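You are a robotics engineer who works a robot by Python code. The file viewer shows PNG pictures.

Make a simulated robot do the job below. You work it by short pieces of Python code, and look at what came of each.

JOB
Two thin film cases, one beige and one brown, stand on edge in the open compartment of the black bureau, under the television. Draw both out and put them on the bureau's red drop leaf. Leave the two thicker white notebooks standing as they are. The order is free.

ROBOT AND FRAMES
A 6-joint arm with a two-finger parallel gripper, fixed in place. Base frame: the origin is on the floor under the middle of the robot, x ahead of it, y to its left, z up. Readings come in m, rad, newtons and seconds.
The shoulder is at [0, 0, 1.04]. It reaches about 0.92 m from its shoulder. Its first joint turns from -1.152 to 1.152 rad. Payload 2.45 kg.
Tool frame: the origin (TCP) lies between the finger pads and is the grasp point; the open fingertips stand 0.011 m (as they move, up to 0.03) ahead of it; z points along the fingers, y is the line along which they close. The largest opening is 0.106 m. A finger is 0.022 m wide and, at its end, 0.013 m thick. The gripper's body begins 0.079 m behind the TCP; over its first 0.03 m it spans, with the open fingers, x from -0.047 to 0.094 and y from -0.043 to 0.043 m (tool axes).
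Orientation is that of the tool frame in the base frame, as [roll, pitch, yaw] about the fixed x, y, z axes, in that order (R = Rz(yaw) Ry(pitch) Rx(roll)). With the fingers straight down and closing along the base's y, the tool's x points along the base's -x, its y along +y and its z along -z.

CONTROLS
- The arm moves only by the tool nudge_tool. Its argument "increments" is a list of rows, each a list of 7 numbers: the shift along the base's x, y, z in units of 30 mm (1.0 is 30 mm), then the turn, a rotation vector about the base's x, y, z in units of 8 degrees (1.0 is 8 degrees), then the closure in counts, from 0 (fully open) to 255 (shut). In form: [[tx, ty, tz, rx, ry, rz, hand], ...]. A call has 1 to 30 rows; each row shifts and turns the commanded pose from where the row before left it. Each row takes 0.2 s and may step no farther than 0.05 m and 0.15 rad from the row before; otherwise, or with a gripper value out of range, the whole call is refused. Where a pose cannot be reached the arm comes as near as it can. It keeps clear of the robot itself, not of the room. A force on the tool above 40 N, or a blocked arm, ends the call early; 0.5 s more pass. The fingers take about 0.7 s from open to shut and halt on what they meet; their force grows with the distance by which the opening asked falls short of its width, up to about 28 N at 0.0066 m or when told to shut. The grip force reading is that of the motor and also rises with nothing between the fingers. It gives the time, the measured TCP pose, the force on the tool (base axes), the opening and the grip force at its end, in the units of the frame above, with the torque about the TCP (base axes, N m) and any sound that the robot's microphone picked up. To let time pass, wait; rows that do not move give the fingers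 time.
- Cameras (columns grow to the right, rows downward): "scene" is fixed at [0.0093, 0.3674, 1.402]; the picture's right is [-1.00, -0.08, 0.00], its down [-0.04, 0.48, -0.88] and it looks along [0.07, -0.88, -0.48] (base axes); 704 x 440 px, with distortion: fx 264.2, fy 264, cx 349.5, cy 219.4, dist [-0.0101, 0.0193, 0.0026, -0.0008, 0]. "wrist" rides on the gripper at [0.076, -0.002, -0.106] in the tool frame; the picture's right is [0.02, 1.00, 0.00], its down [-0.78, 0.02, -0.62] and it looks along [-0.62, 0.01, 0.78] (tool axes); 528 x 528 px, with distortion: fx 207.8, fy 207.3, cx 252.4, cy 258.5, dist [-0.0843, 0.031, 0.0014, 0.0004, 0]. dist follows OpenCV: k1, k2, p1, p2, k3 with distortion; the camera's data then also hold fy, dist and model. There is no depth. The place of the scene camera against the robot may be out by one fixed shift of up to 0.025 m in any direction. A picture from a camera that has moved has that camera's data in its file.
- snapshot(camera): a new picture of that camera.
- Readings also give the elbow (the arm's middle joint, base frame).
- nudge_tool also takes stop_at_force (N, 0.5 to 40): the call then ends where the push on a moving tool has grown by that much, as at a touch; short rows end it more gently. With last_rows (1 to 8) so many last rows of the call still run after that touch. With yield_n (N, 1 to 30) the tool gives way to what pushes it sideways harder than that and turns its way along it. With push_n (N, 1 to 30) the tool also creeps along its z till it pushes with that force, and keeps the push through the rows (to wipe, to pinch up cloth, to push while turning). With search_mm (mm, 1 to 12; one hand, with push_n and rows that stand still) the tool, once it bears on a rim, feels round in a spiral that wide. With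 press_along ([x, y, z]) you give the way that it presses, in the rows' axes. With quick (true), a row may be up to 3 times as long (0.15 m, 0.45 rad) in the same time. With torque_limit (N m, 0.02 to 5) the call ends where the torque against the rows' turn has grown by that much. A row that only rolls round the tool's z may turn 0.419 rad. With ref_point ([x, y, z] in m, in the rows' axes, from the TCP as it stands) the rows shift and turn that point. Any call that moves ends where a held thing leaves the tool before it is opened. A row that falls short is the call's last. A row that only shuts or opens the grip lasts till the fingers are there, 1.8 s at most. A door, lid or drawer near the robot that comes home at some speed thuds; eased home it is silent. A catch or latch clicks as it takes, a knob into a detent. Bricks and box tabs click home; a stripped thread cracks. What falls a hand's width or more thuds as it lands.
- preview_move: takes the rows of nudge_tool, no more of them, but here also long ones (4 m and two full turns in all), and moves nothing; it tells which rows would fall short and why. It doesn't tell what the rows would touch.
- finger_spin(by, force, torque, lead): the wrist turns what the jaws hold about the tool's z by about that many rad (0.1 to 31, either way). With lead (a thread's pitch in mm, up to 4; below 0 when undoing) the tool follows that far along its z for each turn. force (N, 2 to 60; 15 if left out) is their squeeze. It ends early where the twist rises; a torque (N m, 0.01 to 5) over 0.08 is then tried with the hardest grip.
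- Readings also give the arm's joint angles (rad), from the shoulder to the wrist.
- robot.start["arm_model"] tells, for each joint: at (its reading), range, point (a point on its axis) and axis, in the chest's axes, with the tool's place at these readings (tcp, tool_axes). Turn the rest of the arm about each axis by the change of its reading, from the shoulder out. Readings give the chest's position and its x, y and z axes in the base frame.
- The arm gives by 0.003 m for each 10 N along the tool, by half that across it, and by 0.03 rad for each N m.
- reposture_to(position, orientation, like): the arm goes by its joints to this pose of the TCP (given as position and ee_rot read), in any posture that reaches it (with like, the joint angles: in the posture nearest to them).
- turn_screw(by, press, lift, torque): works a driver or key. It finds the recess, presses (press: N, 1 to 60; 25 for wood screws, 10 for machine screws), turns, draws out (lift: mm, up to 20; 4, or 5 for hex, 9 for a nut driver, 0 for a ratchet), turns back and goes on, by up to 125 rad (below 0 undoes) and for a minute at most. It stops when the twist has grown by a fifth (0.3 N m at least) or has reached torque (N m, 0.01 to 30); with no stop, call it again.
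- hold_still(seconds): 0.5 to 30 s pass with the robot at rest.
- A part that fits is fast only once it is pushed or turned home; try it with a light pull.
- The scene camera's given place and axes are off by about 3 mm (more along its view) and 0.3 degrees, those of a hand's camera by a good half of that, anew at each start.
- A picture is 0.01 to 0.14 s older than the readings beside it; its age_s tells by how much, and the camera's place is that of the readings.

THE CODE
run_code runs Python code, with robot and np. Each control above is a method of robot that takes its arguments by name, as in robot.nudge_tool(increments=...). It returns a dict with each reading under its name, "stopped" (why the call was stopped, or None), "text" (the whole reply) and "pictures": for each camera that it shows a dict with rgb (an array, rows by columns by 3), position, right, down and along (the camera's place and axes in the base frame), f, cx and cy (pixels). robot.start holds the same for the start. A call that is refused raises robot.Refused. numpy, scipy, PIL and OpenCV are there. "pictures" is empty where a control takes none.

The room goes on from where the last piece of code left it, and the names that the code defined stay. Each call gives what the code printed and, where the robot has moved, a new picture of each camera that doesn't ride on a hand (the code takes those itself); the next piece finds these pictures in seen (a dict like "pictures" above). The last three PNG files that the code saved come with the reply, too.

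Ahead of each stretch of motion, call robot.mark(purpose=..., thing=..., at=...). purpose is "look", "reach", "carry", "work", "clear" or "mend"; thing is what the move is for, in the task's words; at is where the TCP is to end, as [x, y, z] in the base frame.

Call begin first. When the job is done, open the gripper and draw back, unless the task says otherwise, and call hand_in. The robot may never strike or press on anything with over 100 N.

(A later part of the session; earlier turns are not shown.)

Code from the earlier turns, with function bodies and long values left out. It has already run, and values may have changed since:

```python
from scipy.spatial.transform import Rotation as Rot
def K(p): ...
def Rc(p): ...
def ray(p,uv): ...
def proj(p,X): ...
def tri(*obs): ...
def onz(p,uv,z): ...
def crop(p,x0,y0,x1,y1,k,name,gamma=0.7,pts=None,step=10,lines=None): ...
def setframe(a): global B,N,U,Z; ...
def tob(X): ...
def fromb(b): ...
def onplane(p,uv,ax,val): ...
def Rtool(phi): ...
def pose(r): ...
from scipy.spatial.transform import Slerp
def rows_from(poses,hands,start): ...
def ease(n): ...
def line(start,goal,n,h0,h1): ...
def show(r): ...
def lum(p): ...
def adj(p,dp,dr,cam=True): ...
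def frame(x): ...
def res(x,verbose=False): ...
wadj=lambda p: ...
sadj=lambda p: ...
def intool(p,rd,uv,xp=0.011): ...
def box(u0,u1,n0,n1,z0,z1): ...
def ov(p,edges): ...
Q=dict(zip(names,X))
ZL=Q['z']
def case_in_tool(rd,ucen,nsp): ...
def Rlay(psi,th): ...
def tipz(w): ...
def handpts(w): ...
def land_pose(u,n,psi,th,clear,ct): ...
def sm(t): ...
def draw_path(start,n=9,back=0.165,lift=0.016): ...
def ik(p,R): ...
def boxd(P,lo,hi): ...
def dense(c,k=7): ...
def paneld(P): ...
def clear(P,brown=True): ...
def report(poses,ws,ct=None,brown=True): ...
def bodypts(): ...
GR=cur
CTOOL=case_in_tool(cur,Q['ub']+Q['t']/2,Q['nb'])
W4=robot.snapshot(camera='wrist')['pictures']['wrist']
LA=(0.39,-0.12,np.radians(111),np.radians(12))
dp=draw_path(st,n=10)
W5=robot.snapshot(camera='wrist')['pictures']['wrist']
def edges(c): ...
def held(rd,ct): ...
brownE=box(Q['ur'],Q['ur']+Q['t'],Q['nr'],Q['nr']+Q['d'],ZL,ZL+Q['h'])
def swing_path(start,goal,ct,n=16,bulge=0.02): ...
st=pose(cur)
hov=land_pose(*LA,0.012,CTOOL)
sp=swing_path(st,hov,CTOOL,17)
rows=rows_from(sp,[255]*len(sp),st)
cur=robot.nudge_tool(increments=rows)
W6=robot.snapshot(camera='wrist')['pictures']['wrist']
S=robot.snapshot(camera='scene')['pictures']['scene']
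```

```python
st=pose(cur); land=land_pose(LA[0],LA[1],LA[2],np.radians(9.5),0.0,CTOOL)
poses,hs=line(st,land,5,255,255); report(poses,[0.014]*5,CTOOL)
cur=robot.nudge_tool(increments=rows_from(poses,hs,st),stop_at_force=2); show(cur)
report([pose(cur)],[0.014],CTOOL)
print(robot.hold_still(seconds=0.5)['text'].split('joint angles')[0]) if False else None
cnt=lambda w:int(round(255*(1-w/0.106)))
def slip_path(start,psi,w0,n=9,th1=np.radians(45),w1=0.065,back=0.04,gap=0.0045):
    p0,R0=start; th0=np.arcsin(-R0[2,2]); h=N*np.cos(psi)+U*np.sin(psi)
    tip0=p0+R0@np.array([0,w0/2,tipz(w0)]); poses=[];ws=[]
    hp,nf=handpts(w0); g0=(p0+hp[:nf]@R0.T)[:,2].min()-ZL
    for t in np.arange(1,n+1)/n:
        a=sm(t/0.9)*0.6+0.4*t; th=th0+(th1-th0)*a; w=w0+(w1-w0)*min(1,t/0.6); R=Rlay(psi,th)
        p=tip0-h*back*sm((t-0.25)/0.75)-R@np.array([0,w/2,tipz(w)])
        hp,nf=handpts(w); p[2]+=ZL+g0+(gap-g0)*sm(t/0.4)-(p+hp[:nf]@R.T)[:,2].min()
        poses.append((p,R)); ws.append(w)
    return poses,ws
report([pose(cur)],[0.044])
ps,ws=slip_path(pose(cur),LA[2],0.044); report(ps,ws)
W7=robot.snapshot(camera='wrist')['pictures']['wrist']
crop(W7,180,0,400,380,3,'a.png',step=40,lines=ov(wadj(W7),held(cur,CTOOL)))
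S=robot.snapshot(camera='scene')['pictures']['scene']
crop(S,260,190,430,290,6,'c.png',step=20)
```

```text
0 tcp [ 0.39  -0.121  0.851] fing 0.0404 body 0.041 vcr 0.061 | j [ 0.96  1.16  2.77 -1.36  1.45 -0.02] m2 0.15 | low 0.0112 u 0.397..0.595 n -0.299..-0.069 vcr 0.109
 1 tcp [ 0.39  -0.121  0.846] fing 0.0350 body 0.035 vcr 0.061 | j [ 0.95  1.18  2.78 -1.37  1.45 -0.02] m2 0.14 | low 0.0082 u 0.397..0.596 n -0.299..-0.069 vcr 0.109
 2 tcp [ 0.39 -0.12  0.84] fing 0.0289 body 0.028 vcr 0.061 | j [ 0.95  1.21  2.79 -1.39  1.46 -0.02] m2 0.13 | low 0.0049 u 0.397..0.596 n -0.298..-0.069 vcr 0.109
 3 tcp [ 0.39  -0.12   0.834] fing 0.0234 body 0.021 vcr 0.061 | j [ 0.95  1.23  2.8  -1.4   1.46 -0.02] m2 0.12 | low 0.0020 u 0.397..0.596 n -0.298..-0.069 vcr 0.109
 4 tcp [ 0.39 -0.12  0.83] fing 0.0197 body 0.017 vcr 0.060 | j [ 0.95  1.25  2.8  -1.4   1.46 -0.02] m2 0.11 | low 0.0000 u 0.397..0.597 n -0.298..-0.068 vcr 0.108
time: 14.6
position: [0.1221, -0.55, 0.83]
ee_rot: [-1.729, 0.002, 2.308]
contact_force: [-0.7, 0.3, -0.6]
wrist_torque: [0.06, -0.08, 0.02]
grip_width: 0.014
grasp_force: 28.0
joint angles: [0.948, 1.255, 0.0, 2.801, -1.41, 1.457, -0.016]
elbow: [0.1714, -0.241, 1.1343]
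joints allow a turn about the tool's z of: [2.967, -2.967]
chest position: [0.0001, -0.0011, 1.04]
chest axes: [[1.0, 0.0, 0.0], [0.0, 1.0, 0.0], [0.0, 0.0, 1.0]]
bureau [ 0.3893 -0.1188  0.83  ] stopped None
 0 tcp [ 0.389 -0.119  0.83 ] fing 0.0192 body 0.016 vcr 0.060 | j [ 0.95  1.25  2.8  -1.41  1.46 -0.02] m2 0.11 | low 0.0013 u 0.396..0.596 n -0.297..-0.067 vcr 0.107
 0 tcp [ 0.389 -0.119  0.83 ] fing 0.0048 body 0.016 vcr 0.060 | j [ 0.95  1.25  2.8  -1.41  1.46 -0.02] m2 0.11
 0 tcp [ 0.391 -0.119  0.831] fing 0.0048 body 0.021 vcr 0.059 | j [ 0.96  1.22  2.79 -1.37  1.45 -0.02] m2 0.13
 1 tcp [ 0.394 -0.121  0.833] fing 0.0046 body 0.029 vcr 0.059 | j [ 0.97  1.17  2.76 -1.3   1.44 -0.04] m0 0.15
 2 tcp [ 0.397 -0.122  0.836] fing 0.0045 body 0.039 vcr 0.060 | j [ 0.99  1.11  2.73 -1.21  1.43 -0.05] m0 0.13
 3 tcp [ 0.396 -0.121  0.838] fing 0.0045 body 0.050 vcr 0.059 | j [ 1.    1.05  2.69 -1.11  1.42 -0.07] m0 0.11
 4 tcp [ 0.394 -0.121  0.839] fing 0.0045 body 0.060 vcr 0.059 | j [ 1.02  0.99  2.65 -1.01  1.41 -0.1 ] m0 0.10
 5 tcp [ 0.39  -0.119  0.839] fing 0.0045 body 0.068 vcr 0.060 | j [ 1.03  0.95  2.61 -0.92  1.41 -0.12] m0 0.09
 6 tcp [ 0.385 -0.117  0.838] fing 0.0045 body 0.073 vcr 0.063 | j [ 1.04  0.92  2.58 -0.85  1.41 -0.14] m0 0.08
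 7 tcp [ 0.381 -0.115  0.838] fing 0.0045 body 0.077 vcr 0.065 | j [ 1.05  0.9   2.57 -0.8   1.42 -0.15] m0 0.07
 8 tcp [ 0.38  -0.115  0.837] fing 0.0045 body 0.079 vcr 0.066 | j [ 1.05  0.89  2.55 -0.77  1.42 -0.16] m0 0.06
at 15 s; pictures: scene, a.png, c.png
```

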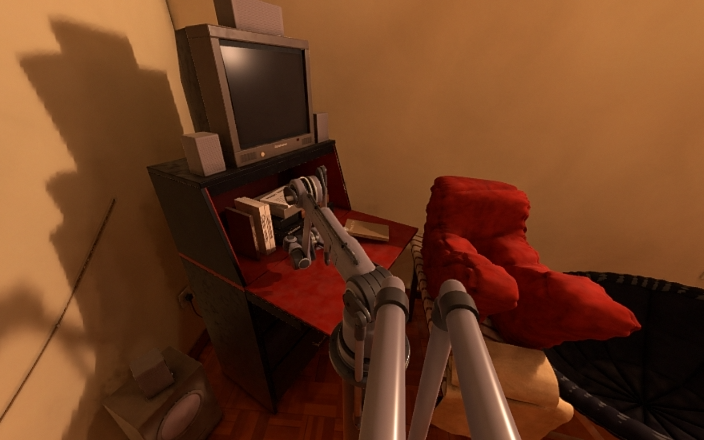

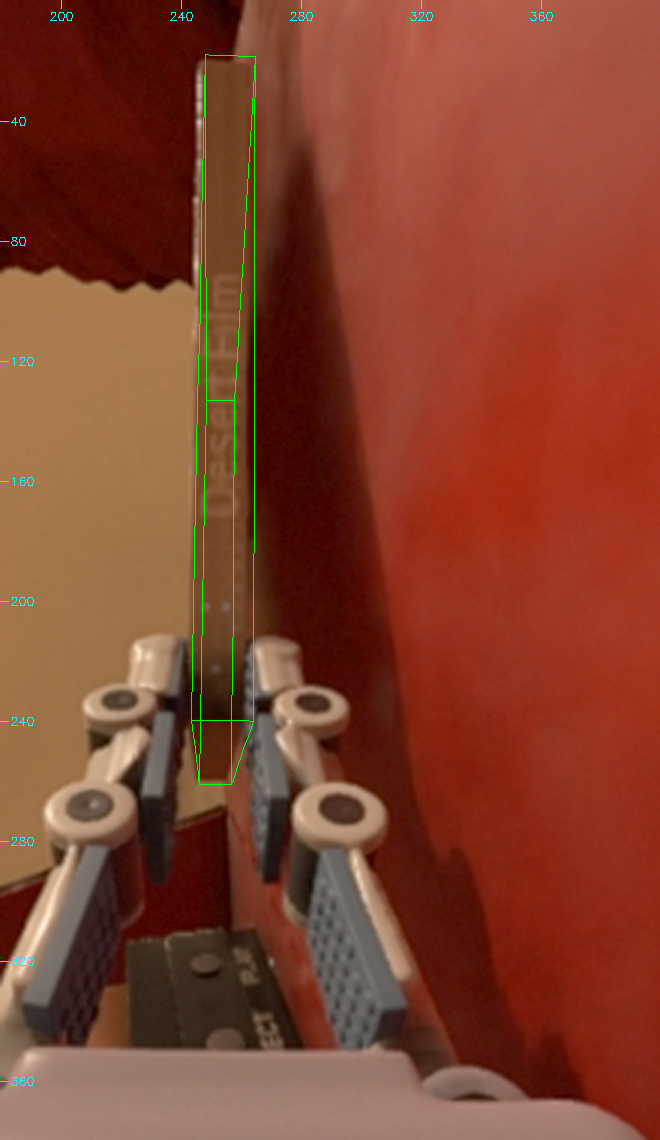

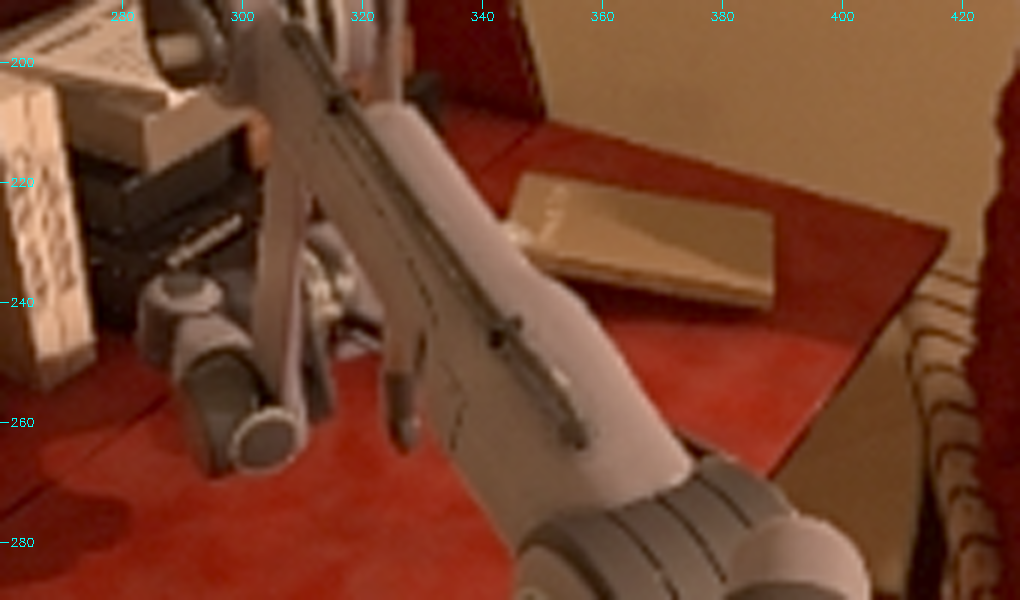

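```python
st=pose(cur); rows=rows_from(ps,[cnt(w) for w in ws],st)
print(robot.preview_move(increments=rows)['text'])
robot.mark(purpose='clear',thing='beige film case',at=[float(x) for x in ps[-1][0]])
cur=robot.nudge_tool(increments=[[0,0,0,0,0,0,cnt(0.044)]]); show(cur)
W8=robot.snapshot(camera='wrist')['pictures']['wrist']
crop(W8,180,0,400,380,3,'a.png',step=40)
assert cur['grip_width']>0.04 and np.linalg.norm(cur['contact_force'])<3
cur=robot.nudge_tool(increments=rows,stop_at_force=6); show(cur)
W9=robot.snapshot(camera='wrist')['pictures']['wrist']
crop(W9,0,0,528,528,2,'b.png',step=40)
S=robot.snapshot(camera='scene')['pictures']['scene']
crop(S,260,190,430,290,6,'c.png',step=20)
```

```text
every row is in reach
time: 15.1
position: [0.1221, -0.55, 0.83]
ee_rot: [-1.729, 0.002, 2.308]
contact_force: [0.2, 0.0, -0.8]
mean force: [-0.12, 0.57, -0.7]
wrist_torque: [0.0, 0.03, 0.01]
grip_width: 0.0442
grasp_force: 0.1
joint angles: [0.948, 1.255, 0.0, 2.801, -1.41, 1.457, -0.016]
elbow: [0.1714, -0.241, 1.1343]
joints allow a turn about the tool's z of: [2.967, -2.967]
chest position: [0.0001, -0.0011, 1.04]
chest axes: [[1.0, 0.0, 0.0], [0.0, 1.0, 0.0], [0.0, 0.0, 1.0]]
bureau [ 0.3893 -0.1188  0.83  ] stopped None
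time: 17.5
position: [0.1298, -0.5454, 0.8371]
ee_rot: [-2.363, 0.001, 2.311]
contact_force: [1.0, -0.3, 0.3]
wrist_torque: [0.0, 0.0, 0.05]
grip_width: 0.0646
grasp_force: 0.1
joint angles: [1.058, 0.887, 0.0, 2.552, -0.764, 1.412, -0.162]
elbow: [0.1172, -0.2121, 1.2385]
joints allow a turn about the tool's z of: [3.142, -2.793]
chest position: [0.0001, -0.0011, 1.04]
chest axes: [[1.0, 0.0, 0.0], [0.0, 1.0, 0.0], [0.0, 0.0, 1.0]]
bureau [ 0.3818 -0.114   0.8371] stopped None
at 18 s; pictures: scene, a.png, b.png, c.png
```

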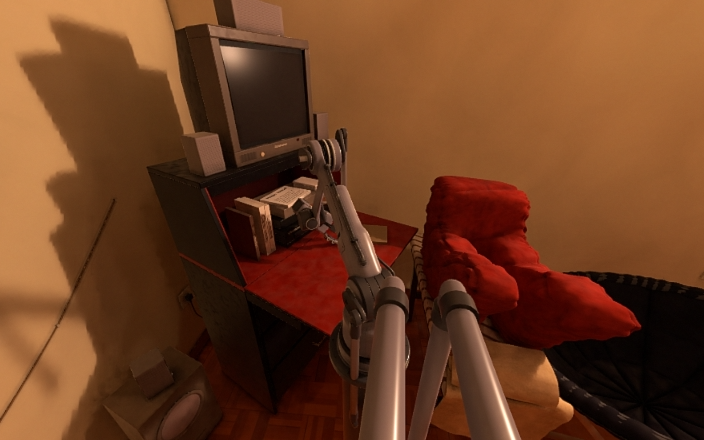

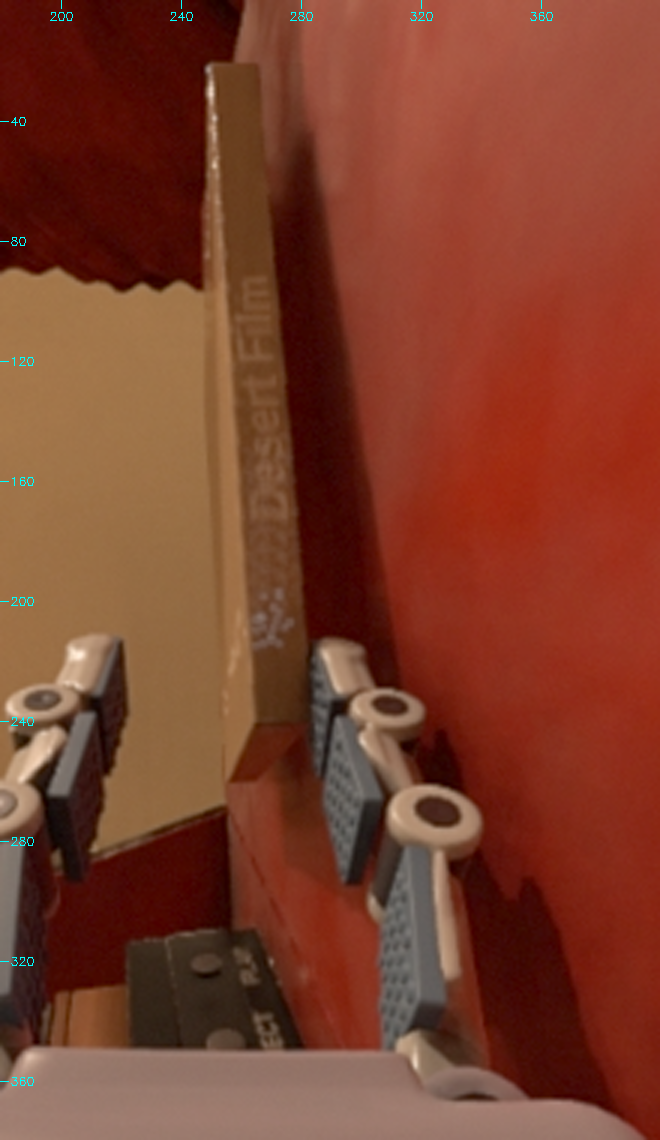

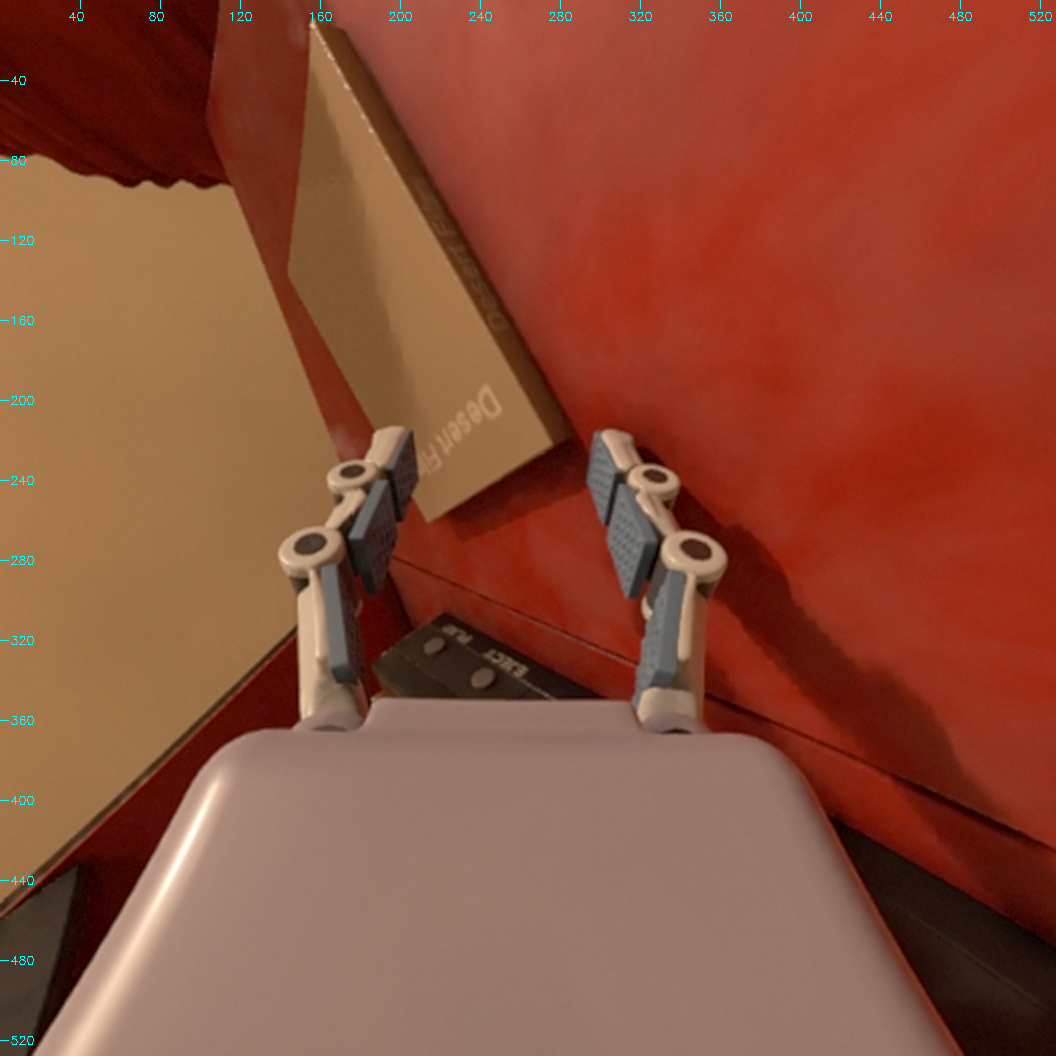

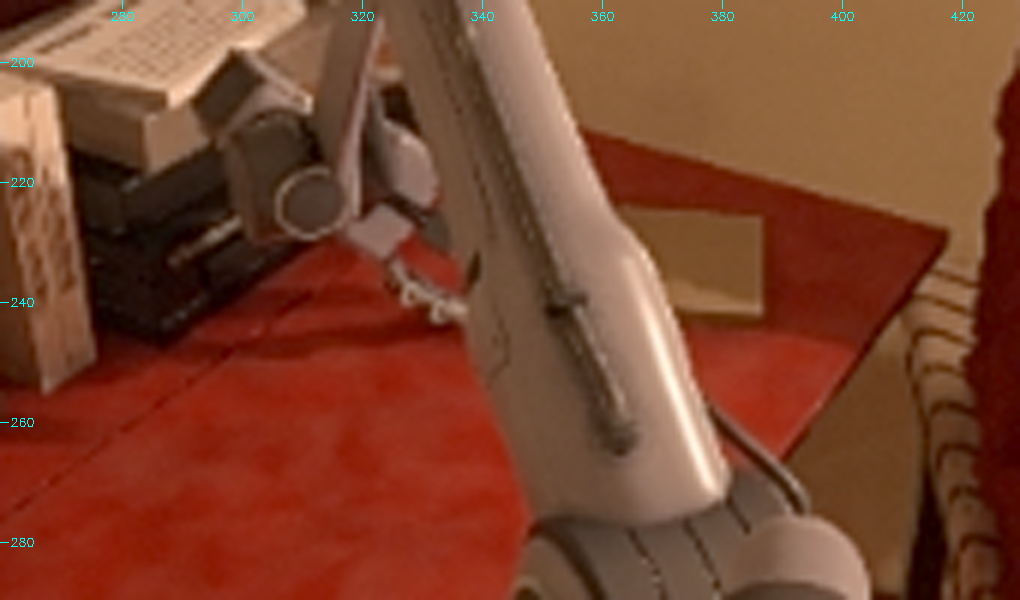

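```python
BEIGE=np.array([onplane(wadj(W9),uv,2,ZL+0.014) for uv in [(278.5,222),(155.5,10),(143.5,135),(214.5,260.5)]]); print(BEIGE.round(3), [round(float(np.linalg.norm(BEIGE[i]-BEIGE[i-1])),3) for i in range(4)])
def bez(P,t):
    P=[np.array(p,float) for p in P]
    while len(P)>1: P=[a*(1-t)+b*t for a,b in zip(P[:-1],P[1:])]
    return P[0]
st=pose(cur); Rg=pose(GR)[1]; tz=Rg[:,2]
graspR=pose(GR)[0]+U*(Q['ur']-Q['ub'])
pre=graspR-0.040*tz
ctrl=[st[0],st[0]+0.10*Z-0.06*U-0.0*N,pre-0.12*tz+0.02*U,pre]
sl=Slerp([0,1],Rot.from_matrix([st[1],Rg])); n=17; s=ease(n)
poses=[(bez(ctrl,min(a,1)),sl(float(np.clip(0.5*sm(a/0.85)+0.5*min(1,a/0.85),0,1))).as_matrix()) for a in s]
ws=[0.065+(0.024-0.065)*sm((a-0.15)/0.65) for a in s]
report(poses,ws)
rows=rows_from(poses,[cnt(w) for w in ws],st)
print(np.linalg.norm(np.array(rows)[:,:3],axis=1).round(2),np.linalg.norm(np.array(rows)[:,3:6],axis=1).round(2), robot.preview_move(increments=rows)['text'])
```

```text
[[ 0.391 -0.118  0.798]
 [ 0.474 -0.294  0.798]
 [ 0.593 -0.239  0.798]
 [ 0.513 -0.065  0.798]] [0.134, 0.194, 0.131, 0.192]
 0 tcp [ 0.375 -0.114  0.848] fing 0.0152 body 0.090 vcr 0.068 | j [ 1.05  0.84  2.54 -0.74  1.4  -0.16] m0 0.06
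 1 tcp [ 0.366 -0.113  0.861] fing 0.0293 body 0.104 vcr 0.072 | j [ 1.05  0.77  2.52 -0.71  1.37 -0.17] m0 0.07
 2 tcp [ 0.353 -0.111  0.878] fing 0.0466 body 0.121 vcr 0.076 | j [ 1.05  0.69  2.49 -0.66  1.34 -0.18] m0 0.07
 3 tcp [ 0.337 -0.107  0.897] fing 0.0668 body 0.141 vcr 0.083 | j [ 1.04  0.59  2.45 -0.59  1.3  -0.19] m0 0.07
 4 tcp [ 0.318 -0.102  0.919] fing 0.0894 body 0.161 vcr 0.087 | j [ 1.04  0.48  2.39 -0.5   1.24 -0.22] m0 0.07
 5 tcp [ 0.297 -0.096  0.941] fing 0.1135 body 0.182 vcr 0.093 | j [ 1.04  0.36  2.33 -0.4   1.18 -0.26] m0 0.07
 6 tcp [ 0.273 -0.087  0.963] fing 0.1378 body 0.201 vcr 0.101 | j [ 1.05  0.26  2.26 -0.27  1.12 -0.32] m0 0.07
 7 tcp [ 0.249 -0.077  0.983] fing 0.1608 body 0.217 vcr 0.090 | j [ 1.05  0.17  2.2  -0.14  1.06 -0.39] m0 0.07
 8 tcp [ 0.225 -0.065  1.001] fing 0.1812 body 0.230 vcr 0.082 | j [ 1.05  0.1   2.15  0.01  1.02 -0.46] m0 0.06
 9 tcp [ 0.202 -0.052  1.016] fing 0.1982 body 0.239 vcr 0.076 | j [ 1.05  0.06  2.12  0.15  0.98 -0.54] m0 0.06
10 tcp [ 0.181 -0.038  1.027] fing 0.2107 body 0.244 vcr 0.071 | j [ 1.05  0.04  2.11  0.27  0.96 -0.61] m0 0.07
11 tcp [ 0.163 -0.024  1.033] fing 0.2182 body 0.244 nb 0.071 | j [ 1.04  0.05  2.11  0.37  0.94 -0.66] m0 0.08
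12 tcp [ 0.149 -0.01   1.034] fing 0.2209 body 0.241 nb 0.059 | j [ 1.02  0.07  2.14  0.44  0.92 -0.69] m0 0.10
13 tcp [0.138 0.004 1.031] fing 0.2188 body 0.236 nb 0.046 | j [ 0.99  0.09  2.16  0.46  0.91 -0.68] m0 0.13
14 tcp [0.13  0.016 1.025] fing 0.2130 body 0.231 nb 0.034 | j [ 0.96  0.13  2.18  0.44  0.89 -0.64] m0 0.16
15 tcp [0.125 0.027 1.018] fing 0.2053 body 0.223 nb 0.024 | j [ 0.93  0.17  2.2   0.42  0.88 -0.61] m0 0.19
16 tcp [0.122 0.036 1.01 ] fing 0.1974 body 0.215 nb 0.018 | j [ 0.91  0.2   2.23  0.41  0.88 -0.59] m0 0.20
[0.41 0.56 0.7  0.84 0.96 1.05 1.11 1.12 1.08 1.01 0.91 0.79 0.68 0.59
 0.52 0.47 0.4 ] [0.2  0.31 0.44 0.58 0.71 0.83 0.91 0.95 0.94 0.88 0.78 0.64 0.48 0.22
 0.   0.   0.  ] every row is in reach
at 18 s; pictures: scene
```

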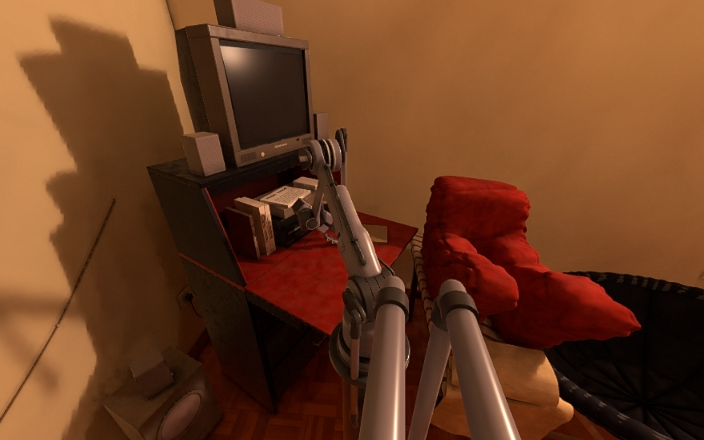

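```python
robot.mark(purpose='reach',thing='brown film case',at=[float(x) for x in graspR])
cur=robot.nudge_tool(increments=rows); show(cur)
W10=robot.snapshot(camera='wrist')['pictures']['wrist']
nbE=box(Q['un'],Q['un']+Q['tn'],Q['nn'],Q['nn']+0.14,ZL,ZL+Q['hn'])
crop(W10,100,0,400,330,3,'a.png',step=40,lines=ov(wadj(W10),brownE+nbE))
crop(W10,185,170,305,290,9,'b.png',step=5)
print('to go in tool frame',((graspR-pose(cur)[0])@pose(cur)[1]).round(4),'rot err',Rot.from_matrix(pose(cur)[1]@Rg.T).as_rotvec().round(4))
```

```text
time: 21.4
position: [0.3809, -0.38, 1.0111]
ee_rot: [-3.14, 0.787, 2.67]
contact_force: [-0.3, 0.1, -0.3]
wrist_torque: [0.0, 0.02, 0.03]
grip_width: 0.0243
grasp_force: 0.0
joint angles: [0.911, 0.197, 0.0, 2.229, 0.4, 0.876, -0.585]
elbow: [0.0354, -0.0474, 1.3459]
joints allow a turn about the tool's z of: [3.491, -2.443]
chest position: [0.0001, -0.0011, 1.04]
chest axes: [[1.0, 0.0, 0.0], [0.0, 1.0, 0.0], [0.0, 0.0, 1.0]]
bureau [0.1208 0.0354 1.0111] stopped None
to go in tool frame [ 0.0007 -0.0015  0.0413] rot err [-0.0018 -0.0002 -0.0025]
at 21 s; pictures: scene, a.png, b.png
```

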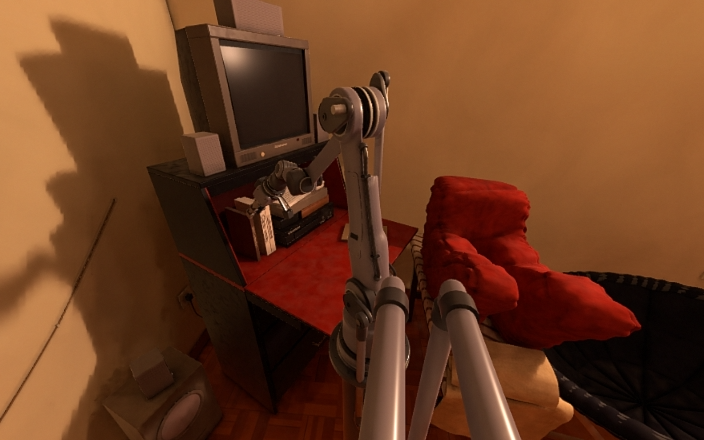

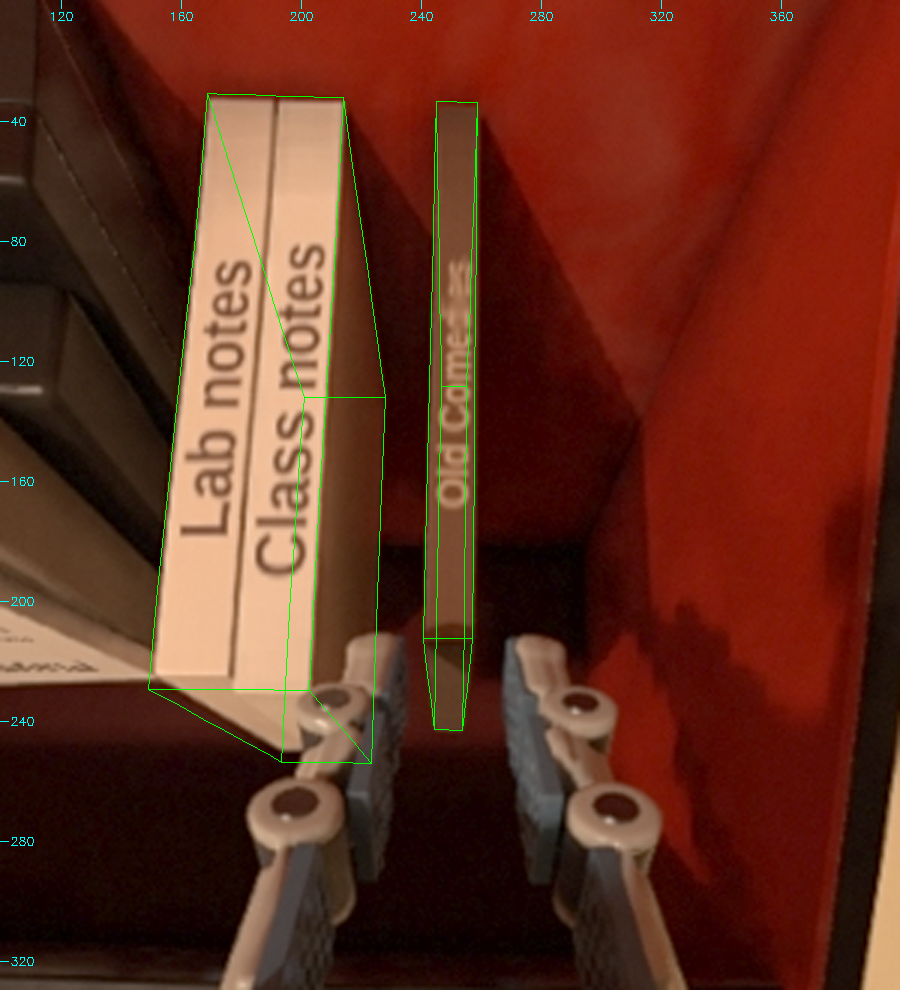

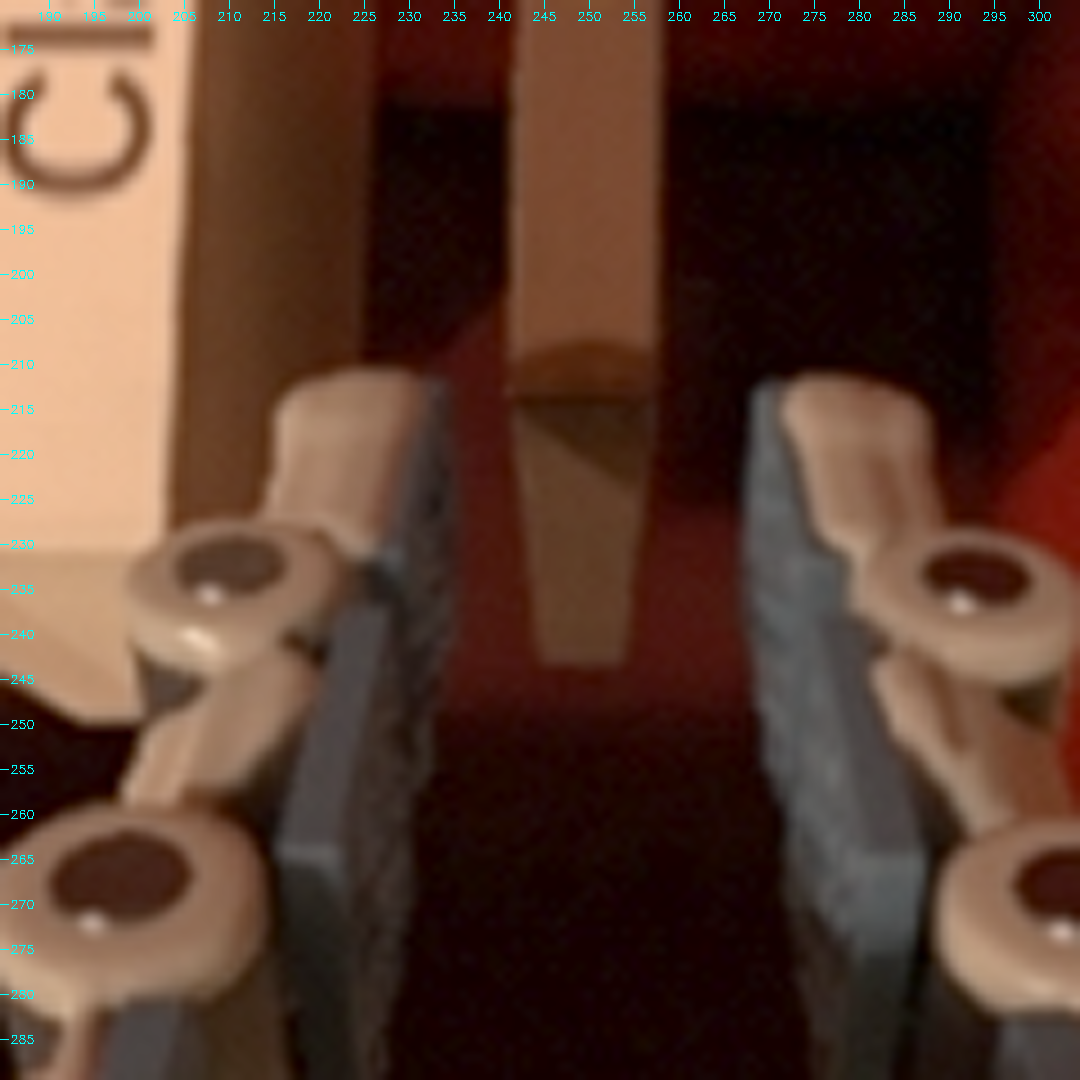

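```python
st=pose(cur); poses,hs=line(st,(graspR,st[1]),4,cnt(0.024),cnt(0.024))
cur=robot.nudge_tool(increments=rows_from(poses,hs,st),stop_at_force=3); show(cur)
assert cur['stopped'] is None
cur=robot.nudge_tool(increments=[[0,0,0,0,0,0,255]]); show(cur)
GR2=cur; CT2=case_in_tool(cur,Q['ur']+Q['t']/2,Q['nr']); print(CT2.round(4))
W11=robot.snapshot(camera='wrist')['pictures']['wrist']
crop(W11,150,0,350,300,3,'a.png',step=40,lines=ov(wadj(W11),held(GR2,CT2)+nbE))
LB=(0.16,-0.098,np.radians(111),np.radians(12))
st=pose(cur); hov=land_pose(*LB,0.012,CT2)
def combo(st,hov,ct,n=27,nd=12,ns=8):
    mid=(st[0]-N*0.165-U*0.03+Z*0.016,st[1]); sl=Slerp([0,1],Rot.from_matrix([st[1],hov[1]]))
    low=lambda p,R:(p+ct@R.T)[:,2].min()
    l0,l1=low(*mid),low(*hov); out=[]
    for k in range(1,n+1):
        t=min(1,k/nd); d=0.25*np.sin(t*np.pi/2)+0.75*sm(t)
        t=np.clip((k-ns)/(n-ns),0,1); a=float(0.8*sm(t)+0.2*t*t)
        R=sl(a).as_matrix(); p=mid[0]+(hov[0]-mid[0])*a-N*0.03*np.sin(np.pi*a)+U*0.03*np.sin(np.pi*a)*a
        p[2]+=l0+(l1-l0)*a+0.022*np.sin(np.pi*a)-low(p,R)
        p=p+N*0.165*(1-d)+U*0.03*(1-sm(d))-Z*0.016*(1-sm(d/0.22)); out.append((p,R))
    return out
cp=combo(st,hov,CT2); report(cp,[0.014]*30,CT2,brown=False)
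rows=rows_from(cp,[255]*len(cp),st)
print(np.linalg.norm(np.array(rows)[:,:3],axis=1).round(2),np.linalg.norm(np.array(rows)[:,3:6],axis=1).round(2), robot.preview_move(increments=rows)['text'])
```

```text
time: 23.4
position: [0.4063, -0.3949, 0.9798]
ee_rot: [-3.14, 0.787, 2.67]
contact_force: [0.9, 0.8, -0.2]
wrist_torque: [-0.01, 0.02, -0.01]
grip_width: 0.0243
grasp_force: 0.0
joint angles: [0.885, 0.337, 0.0, 2.311, 0.379, 0.866, -0.555]
elbow: [0.0647, -0.0809, 1.3357]
joints allow a turn about the tool's z of: [3.491, -2.443]
chest position: [0.0001, -0.0011, 1.04]
chest axes: [[1.0, 0.0, 0.0], [0.0, 1.0, 0.0], [0.0, 0.0, 1.0]]
bureau [0.1226 0.0648 0.9798] stopped None
time: 24.0
position: [0.4063, -0.3949, 0.98]
ee_rot: [-3.14, 0.787, 2.67]
contact_force: [0.1, 0.8, 0.1]
mean force: [-0.22, -0.14, -0.35]
wrist_torque: [0.0, 0.0, 0.02]
grip_width: 0.0142
grasp_force: 28.1
joint angles: [0.885, 0.335, 0.0, 2.311, 0.379, 0.866, -0.553]
elbow: [0.0647, -0.0809, 1.3357]
joints allow a turn about the tool's z of: [3.491, -2.443]
chest position: [0.0001, -0.0011, 1.04]
chest axes: [[1.0, 0.0, 0.0], [0.0, 1.0, 0.0], [0.0, 0.0, 1.0]]
bureau [0.1226 0.0648 0.98  ] stopped None
[[ 0.1353  0.0068  0.1419]
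 [ 0.0004  0.0066  0.0075]
 [ 0.04    0.0074  0.2375]
 [-0.0949  0.0072  0.1031]
 [ 0.1352 -0.0072  0.142 ]
 [ 0.0004 -0.0074  0.0076]
 [ 0.0399 -0.0066  0.2376]
 [-0.0949 -0.0068  0.1032]]
 0 tcp [0.122 0.057 0.982] fing 0.1692 body 0.187 nb 0.014 | j [ 0.89  0.32  2.31  0.39  0.87 -0.56] m0 0.23 | low 0.0019 u 0.116..0.130 n 0.062..0.197 nb 0.034
 1 tcp [0.121 0.045 0.989] fing 0.1764 body 0.194 nb 0.021 | j [ 0.9   0.27  2.3   0.39  0.87 -0.57] m0 0.22 | low 0.0091 u 0.115..0.129 n 0.050..0.185 nb 0.035
 2 tcp [0.119 0.03  0.996] fing 0.1832 body 0.201 nb 0.026 | j [ 0.91  0.21  2.29  0.4   0.87 -0.59] m0 0.20 | low 0.0159 u 0.113..0.127 n 0.035..0.170 nb 0.037
 3 tcp [0.115 0.012 0.996] fing 0.1833 body 0.201 nb 0.040 | j [ 0.92  0.16  2.3   0.41  0.88 -0.6 ] m0 0.19 | low 0.0160 u 0.109..0.123 n 0.017..0.152 nb 0.041
 4 tcp [ 0.111 -0.007  0.996] fing 0.1833 body 0.201 nb 0.057 | j [ 0.94  0.11  2.31  0.42  0.88 -0.62] m0 0.18 | low 0.0160 u 0.104..0.118 n -0.002..0.133 nb 0.045
 5 tcp [ 0.105 -0.026  0.996] fing 0.1833 body 0.201 nb 0.077 | j [ 0.95  0.05  2.32  0.43  0.89 -0.63] m0 0.17 | low 0.0160 u 0.099..0.113 n -0.021..0.114 nb 0.051
 6 tcp [ 0.1   -0.045  0.996] fing 0.1833 body 0.201 panel 0.095 | j [ 0.96 -0.01  2.32  0.44  0.9  -0.65] m0 0.15 | low 0.0160 u 0.094..0.108 n -0.040..0.095 nb 0.056
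 7 tcp [ 0.097 -0.063  0.996] fing 0.1833 body 0.201 panel 0.106 | j [ 0.98 -0.07  2.32  0.45  0.9  -0.67] m0 0.14 | low 0.0160 u 0.090..0.104 n -0.058..0.077 nb 0.059
 8 tcp [ 0.095 -0.078  0.997] fing 0.1844 body 0.203 panel 0.118 | j [ 0.99 -0.13  2.3   0.45  0.91 -0.67] m0 0.12 | low 0.0165 u 0.088..0.104 n -0.075..0.062 nb 0.060
 9 tcp [ 0.095 -0.092  1.001] fing 0.1875 body 0.208 panel 0.131 | j [ 0.99 -0.19  2.25  0.4   0.9  -0.65] m0 0.12 | low 0.0177 u 0.089..0.112 n -0.092..0.048 nb 0.058
10 tcp [ 0.097 -0.103  1.007] fing 0.1920 body 0.215 panel 0.143 | j [ 0.98 -0.26  2.19  0.32  0.89 -0.6 ] m0 0.14 | low 0.0198 u 0.091..0.124 n -0.109..0.037 nb 0.058
11 tcp [ 0.1   -0.109  1.013] fing 0.1971 body 0.223 panel 0.152 | j [ 0.94 -0.3   2.13  0.21  0.89 -0.51] m0 0.18 | low 0.0224 u 0.095..0.142 n -0.123..0.030 nb 0.059
12 tcp [ 0.105 -0.114  1.019] fing 0.2019 body 0.232 panel 0.160 | j [ 0.89 -0.33  2.08  0.06  0.89 -0.39] m0 0.23 | low 0.0254 u 0.100..0.164 n -0.138..0.024 nb 0.057
13 tcp [ 0.111 -0.118  1.024] fing 0.2054 body 0.239 nb 0.168 | j [ 0.83 -0.34  2.05 -0.11  0.92 -0.25] m0 0.29 | low 0.0286 u 0.106..0.188 n -0.155..0.017 nb 0.057
14 tcp [ 0.117 -0.122  1.027] fing 0.2067 body 0.243 nb 0.172 | j [ 0.77 -0.32  2.04 -0.28  0.97 -0.12] m0 0.35 | low 0.0315 u 0.114..0.215 n -0.172..0.010 nb 0.061
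15 tcp [ 0.125 -0.126  1.026] fing 0.2050 body 0.243 vcr 0.173 | j [ 0.71 -0.28  2.07 -0.43  1.04 -0.01] m0 0.40 | low 0.0340 u 0.122..0.243 n -0.191..0.002 nb 0.067
16 tcp [ 0.132 -0.128  1.021] fing 0.1997 body 0.238 vcr 0.173 | j [ 0.66 -0.21  2.12 -0.57  1.14  0.08] m0 0.46 | low 0.0355 u 0.131..0.270 n -0.208..-0.006 vcr 0.063
17 tcp [ 0.14  -0.129  1.012] fing 0.1906 body 0.229 panel 0.170 | j [ 0.61 -0.11  2.21 -0.69  1.24  0.14] m0 0.51 | low 0.0360 u 0.140..0.295 n -0.225..-0.014 vcr 0.061
18 tcp [ 0.147 -0.128  0.999] fing 0.1777 body 0.214 panel 0.158 | j [ 0.57  0.02  2.33 -0.79  1.35  0.18] m0 0.55 | low 0.0354 u 0.148..0.318 n -0.239..-0.021 vcr 0.062
19 tcp [ 0.153 -0.126  0.982] fing 0.1616 body 0.195 panel 0.144 | j [ 0.54  0.18  2.46 -0.88  1.46  0.2 ] m2 0.46 | low 0.0335 u 0.154..0.336 n -0.251..-0.027 vcr 0.067
20 tcp [ 0.157 -0.123  0.962] fing 0.1430 body 0.172 panel 0.125 | j [ 0.52  0.35  2.58 -0.97  1.56  0.2 ] m2 0.34 | low 0.0308 u 0.160..0.351 n -0.260..-0.032 vcr 0.072
21 tcp [ 0.16  -0.118  0.94 ] fing 0.1231 body 0.147 panel 0.103 | j [ 0.5   0.52  2.68 -1.05  1.65  0.19] m2 0.23 | low 0.0274 u 0.163..0.360 n -0.266..-0.035 vcr 0.075
22 tcp [ 0.161 -0.113  0.919] fing 0.1030 body 0.121 panel 0.082 | j [ 0.49  0.68  2.76 -1.13  1.73  0.17] m2 0.15 | low 0.0237 u 0.165..0.366 n -0.271..-0.039 vcr 0.079
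23 tcp [ 0.162 -0.109  0.898] fing 0.0839 body 0.097 panel 0.064 | j [ 0.48  0.83  2.82 -1.2   1.8   0.15] m2 0.10 | low 0.0200 u 0.166..0.368 n -0.273..-0.041 vcr 0.081
24 tcp [ 0.161 -0.104  0.879] fing 0.0669 body 0.075 panel 0.050 | j [ 0.47  0.95  2.85 -1.26  1.86  0.12] m2 0.07 | low 0.0167 u 0.166..0.367 n -0.274..-0.043 vcr 0.083
25 tcp [ 0.161 -0.101  0.864] fing 0.0530 body 0.056 panel 0.040 | j [ 0.47  1.05  2.86 -1.31  1.9   0.1 ] m2 0.05 | low 0.0140 u 0.166..0.366 n -0.275..-0.044 vcr 0.084
26 tcp [ 0.16  -0.098  0.853] fing 0.0421 body 0.043 panel 0.031 | j [ 0.47  1.12  2.87 -1.35  1.93  0.08] m2 0.04 | low 0.0120 u 0.165..0.364 n -0.275..-0.045 vcr 0.085
[0.27 0.47 0.56 0.6  0.65 0.67 0.65 0.6  0.53 0.48 0.41 0.32 0.29 0.29
 0.28 0.28 0.31 0.4  0.5  0.6  0.69 0.74 0.75 0.71 0.64 0.53 0.38] [0.   0.   0.   0.   0.   0.   0.   0.   0.08 0.24 0.38 0.51 0.61 0.7
 0.78 0.83 0.87 0.89 0.9  0.89 0.86 0.81 0.75 0.67 0.57 0.46 0.33] every row is in reach
at 24 s; pictures: scene, a.png
```

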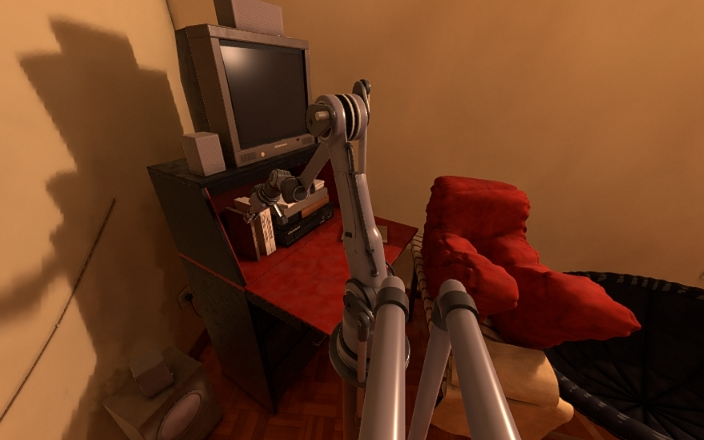

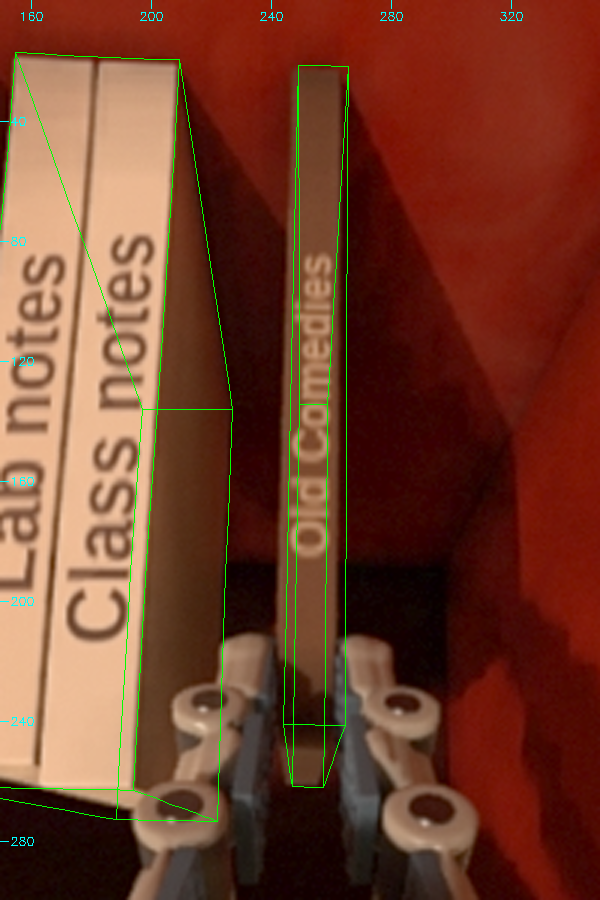

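```python
robot.mark(purpose='carry',thing='brown film case',at=[float(x) for x in land_pose(*LB,0,CT2)[0]])
cur=robot.nudge_tool(increments=rows); show(cur)
print('goal',tob(hov[0]).round(4), 'rot err',Rot.from_matrix(pose(cur)[1]@hov[1].T).as_rotvec().round(4))
W12=robot.snapshot(camera='wrist')['pictures']['wrist']
crop(W12,0,0,528,528,2,'a.png',step=40,lines=ov(wadj(W12),held(cur,CT2)))
S=robot.snapshot(camera='scene')['pictures']['scene']
crop(S,200,180,420,340,5,'c.png',step=20,lines=ov(sadj(S),held(cur,CT2)))
report([pose(cur)],[0.014],CT2,False)
for thd in (12,11.5,11):
    land=land_pose(LB[0],LB[1],LB[2],np.radians(thd),0.0,CT2); report([land],[0.014],CT2,False)
```

```text
time: 29.9
position: [0.2441, -0.3535, 0.8534]
ee_rot: [-1.782, 0.002, 2.307]
contact_force: [-0.6, 0.7, -0.9]
wrist_torque: [0.07, -0.08, -0.02]
grip_width: 0.0142
grasp_force: 27.9
joint angles: [0.466, 1.114, 0.0, 2.871, -1.346, 1.932, 0.082]
elbow: [0.2488, -0.1276, 1.1777]
joints allow a turn about the tool's z of: [2.793, -2.967]
chest position: [0.0001, -0.0011, 1.04]
chest axes: [[1.0, 0.0, 0.0], [0.0, 1.0, 0.0], [0.0, 0.0, 1.0]]
bureau [ 0.1589 -0.0986  0.8534] stopped None
goal [ 0.16   -0.098   0.8526] rot err [-0.0003 -0.0027  0.0004]
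 0 tcp [ 0.159 -0.099  0.853] fing 0.0428 body 0.044 panel 0.033 | j [ 0.47  1.11  2.87 -1.34  1.93  0.08] m2 0.04 | low 0.0123 u 0.164..0.363 n -0.275..-0.046 vcr 0.086
 0 tcp [ 0.16  -0.098  0.841] fing 0.0301 body 0.031 panel 0.028 | j [ 0.47  1.15  2.89 -1.35  1.93  0.08] m2 0.03 | low 0.0000 u 0.165..0.364 n -0.275..-0.045 vcr 0.085
 0 tcp [ 0.16  -0.098  0.839] fing 0.0280 body 0.028 panel 0.027 | j [ 0.47  1.17  2.89 -1.36  1.93  0.08] m2 0.02 | low 0.0000 u 0.165..0.364 n -0.275..-0.045 vcr 0.085
 0 tcp [ 0.16  -0.098  0.837] fing 0.0260 body 0.025 panel 0.026 | j [ 0.47  1.18  2.9  -1.37  1.93  0.07] m2 0.02 | low 0.0000 u 0.166..0.365 n -0.275..-0.045 vcr 0.085
at 30 s; pictures: scene, a.png, c.png
```

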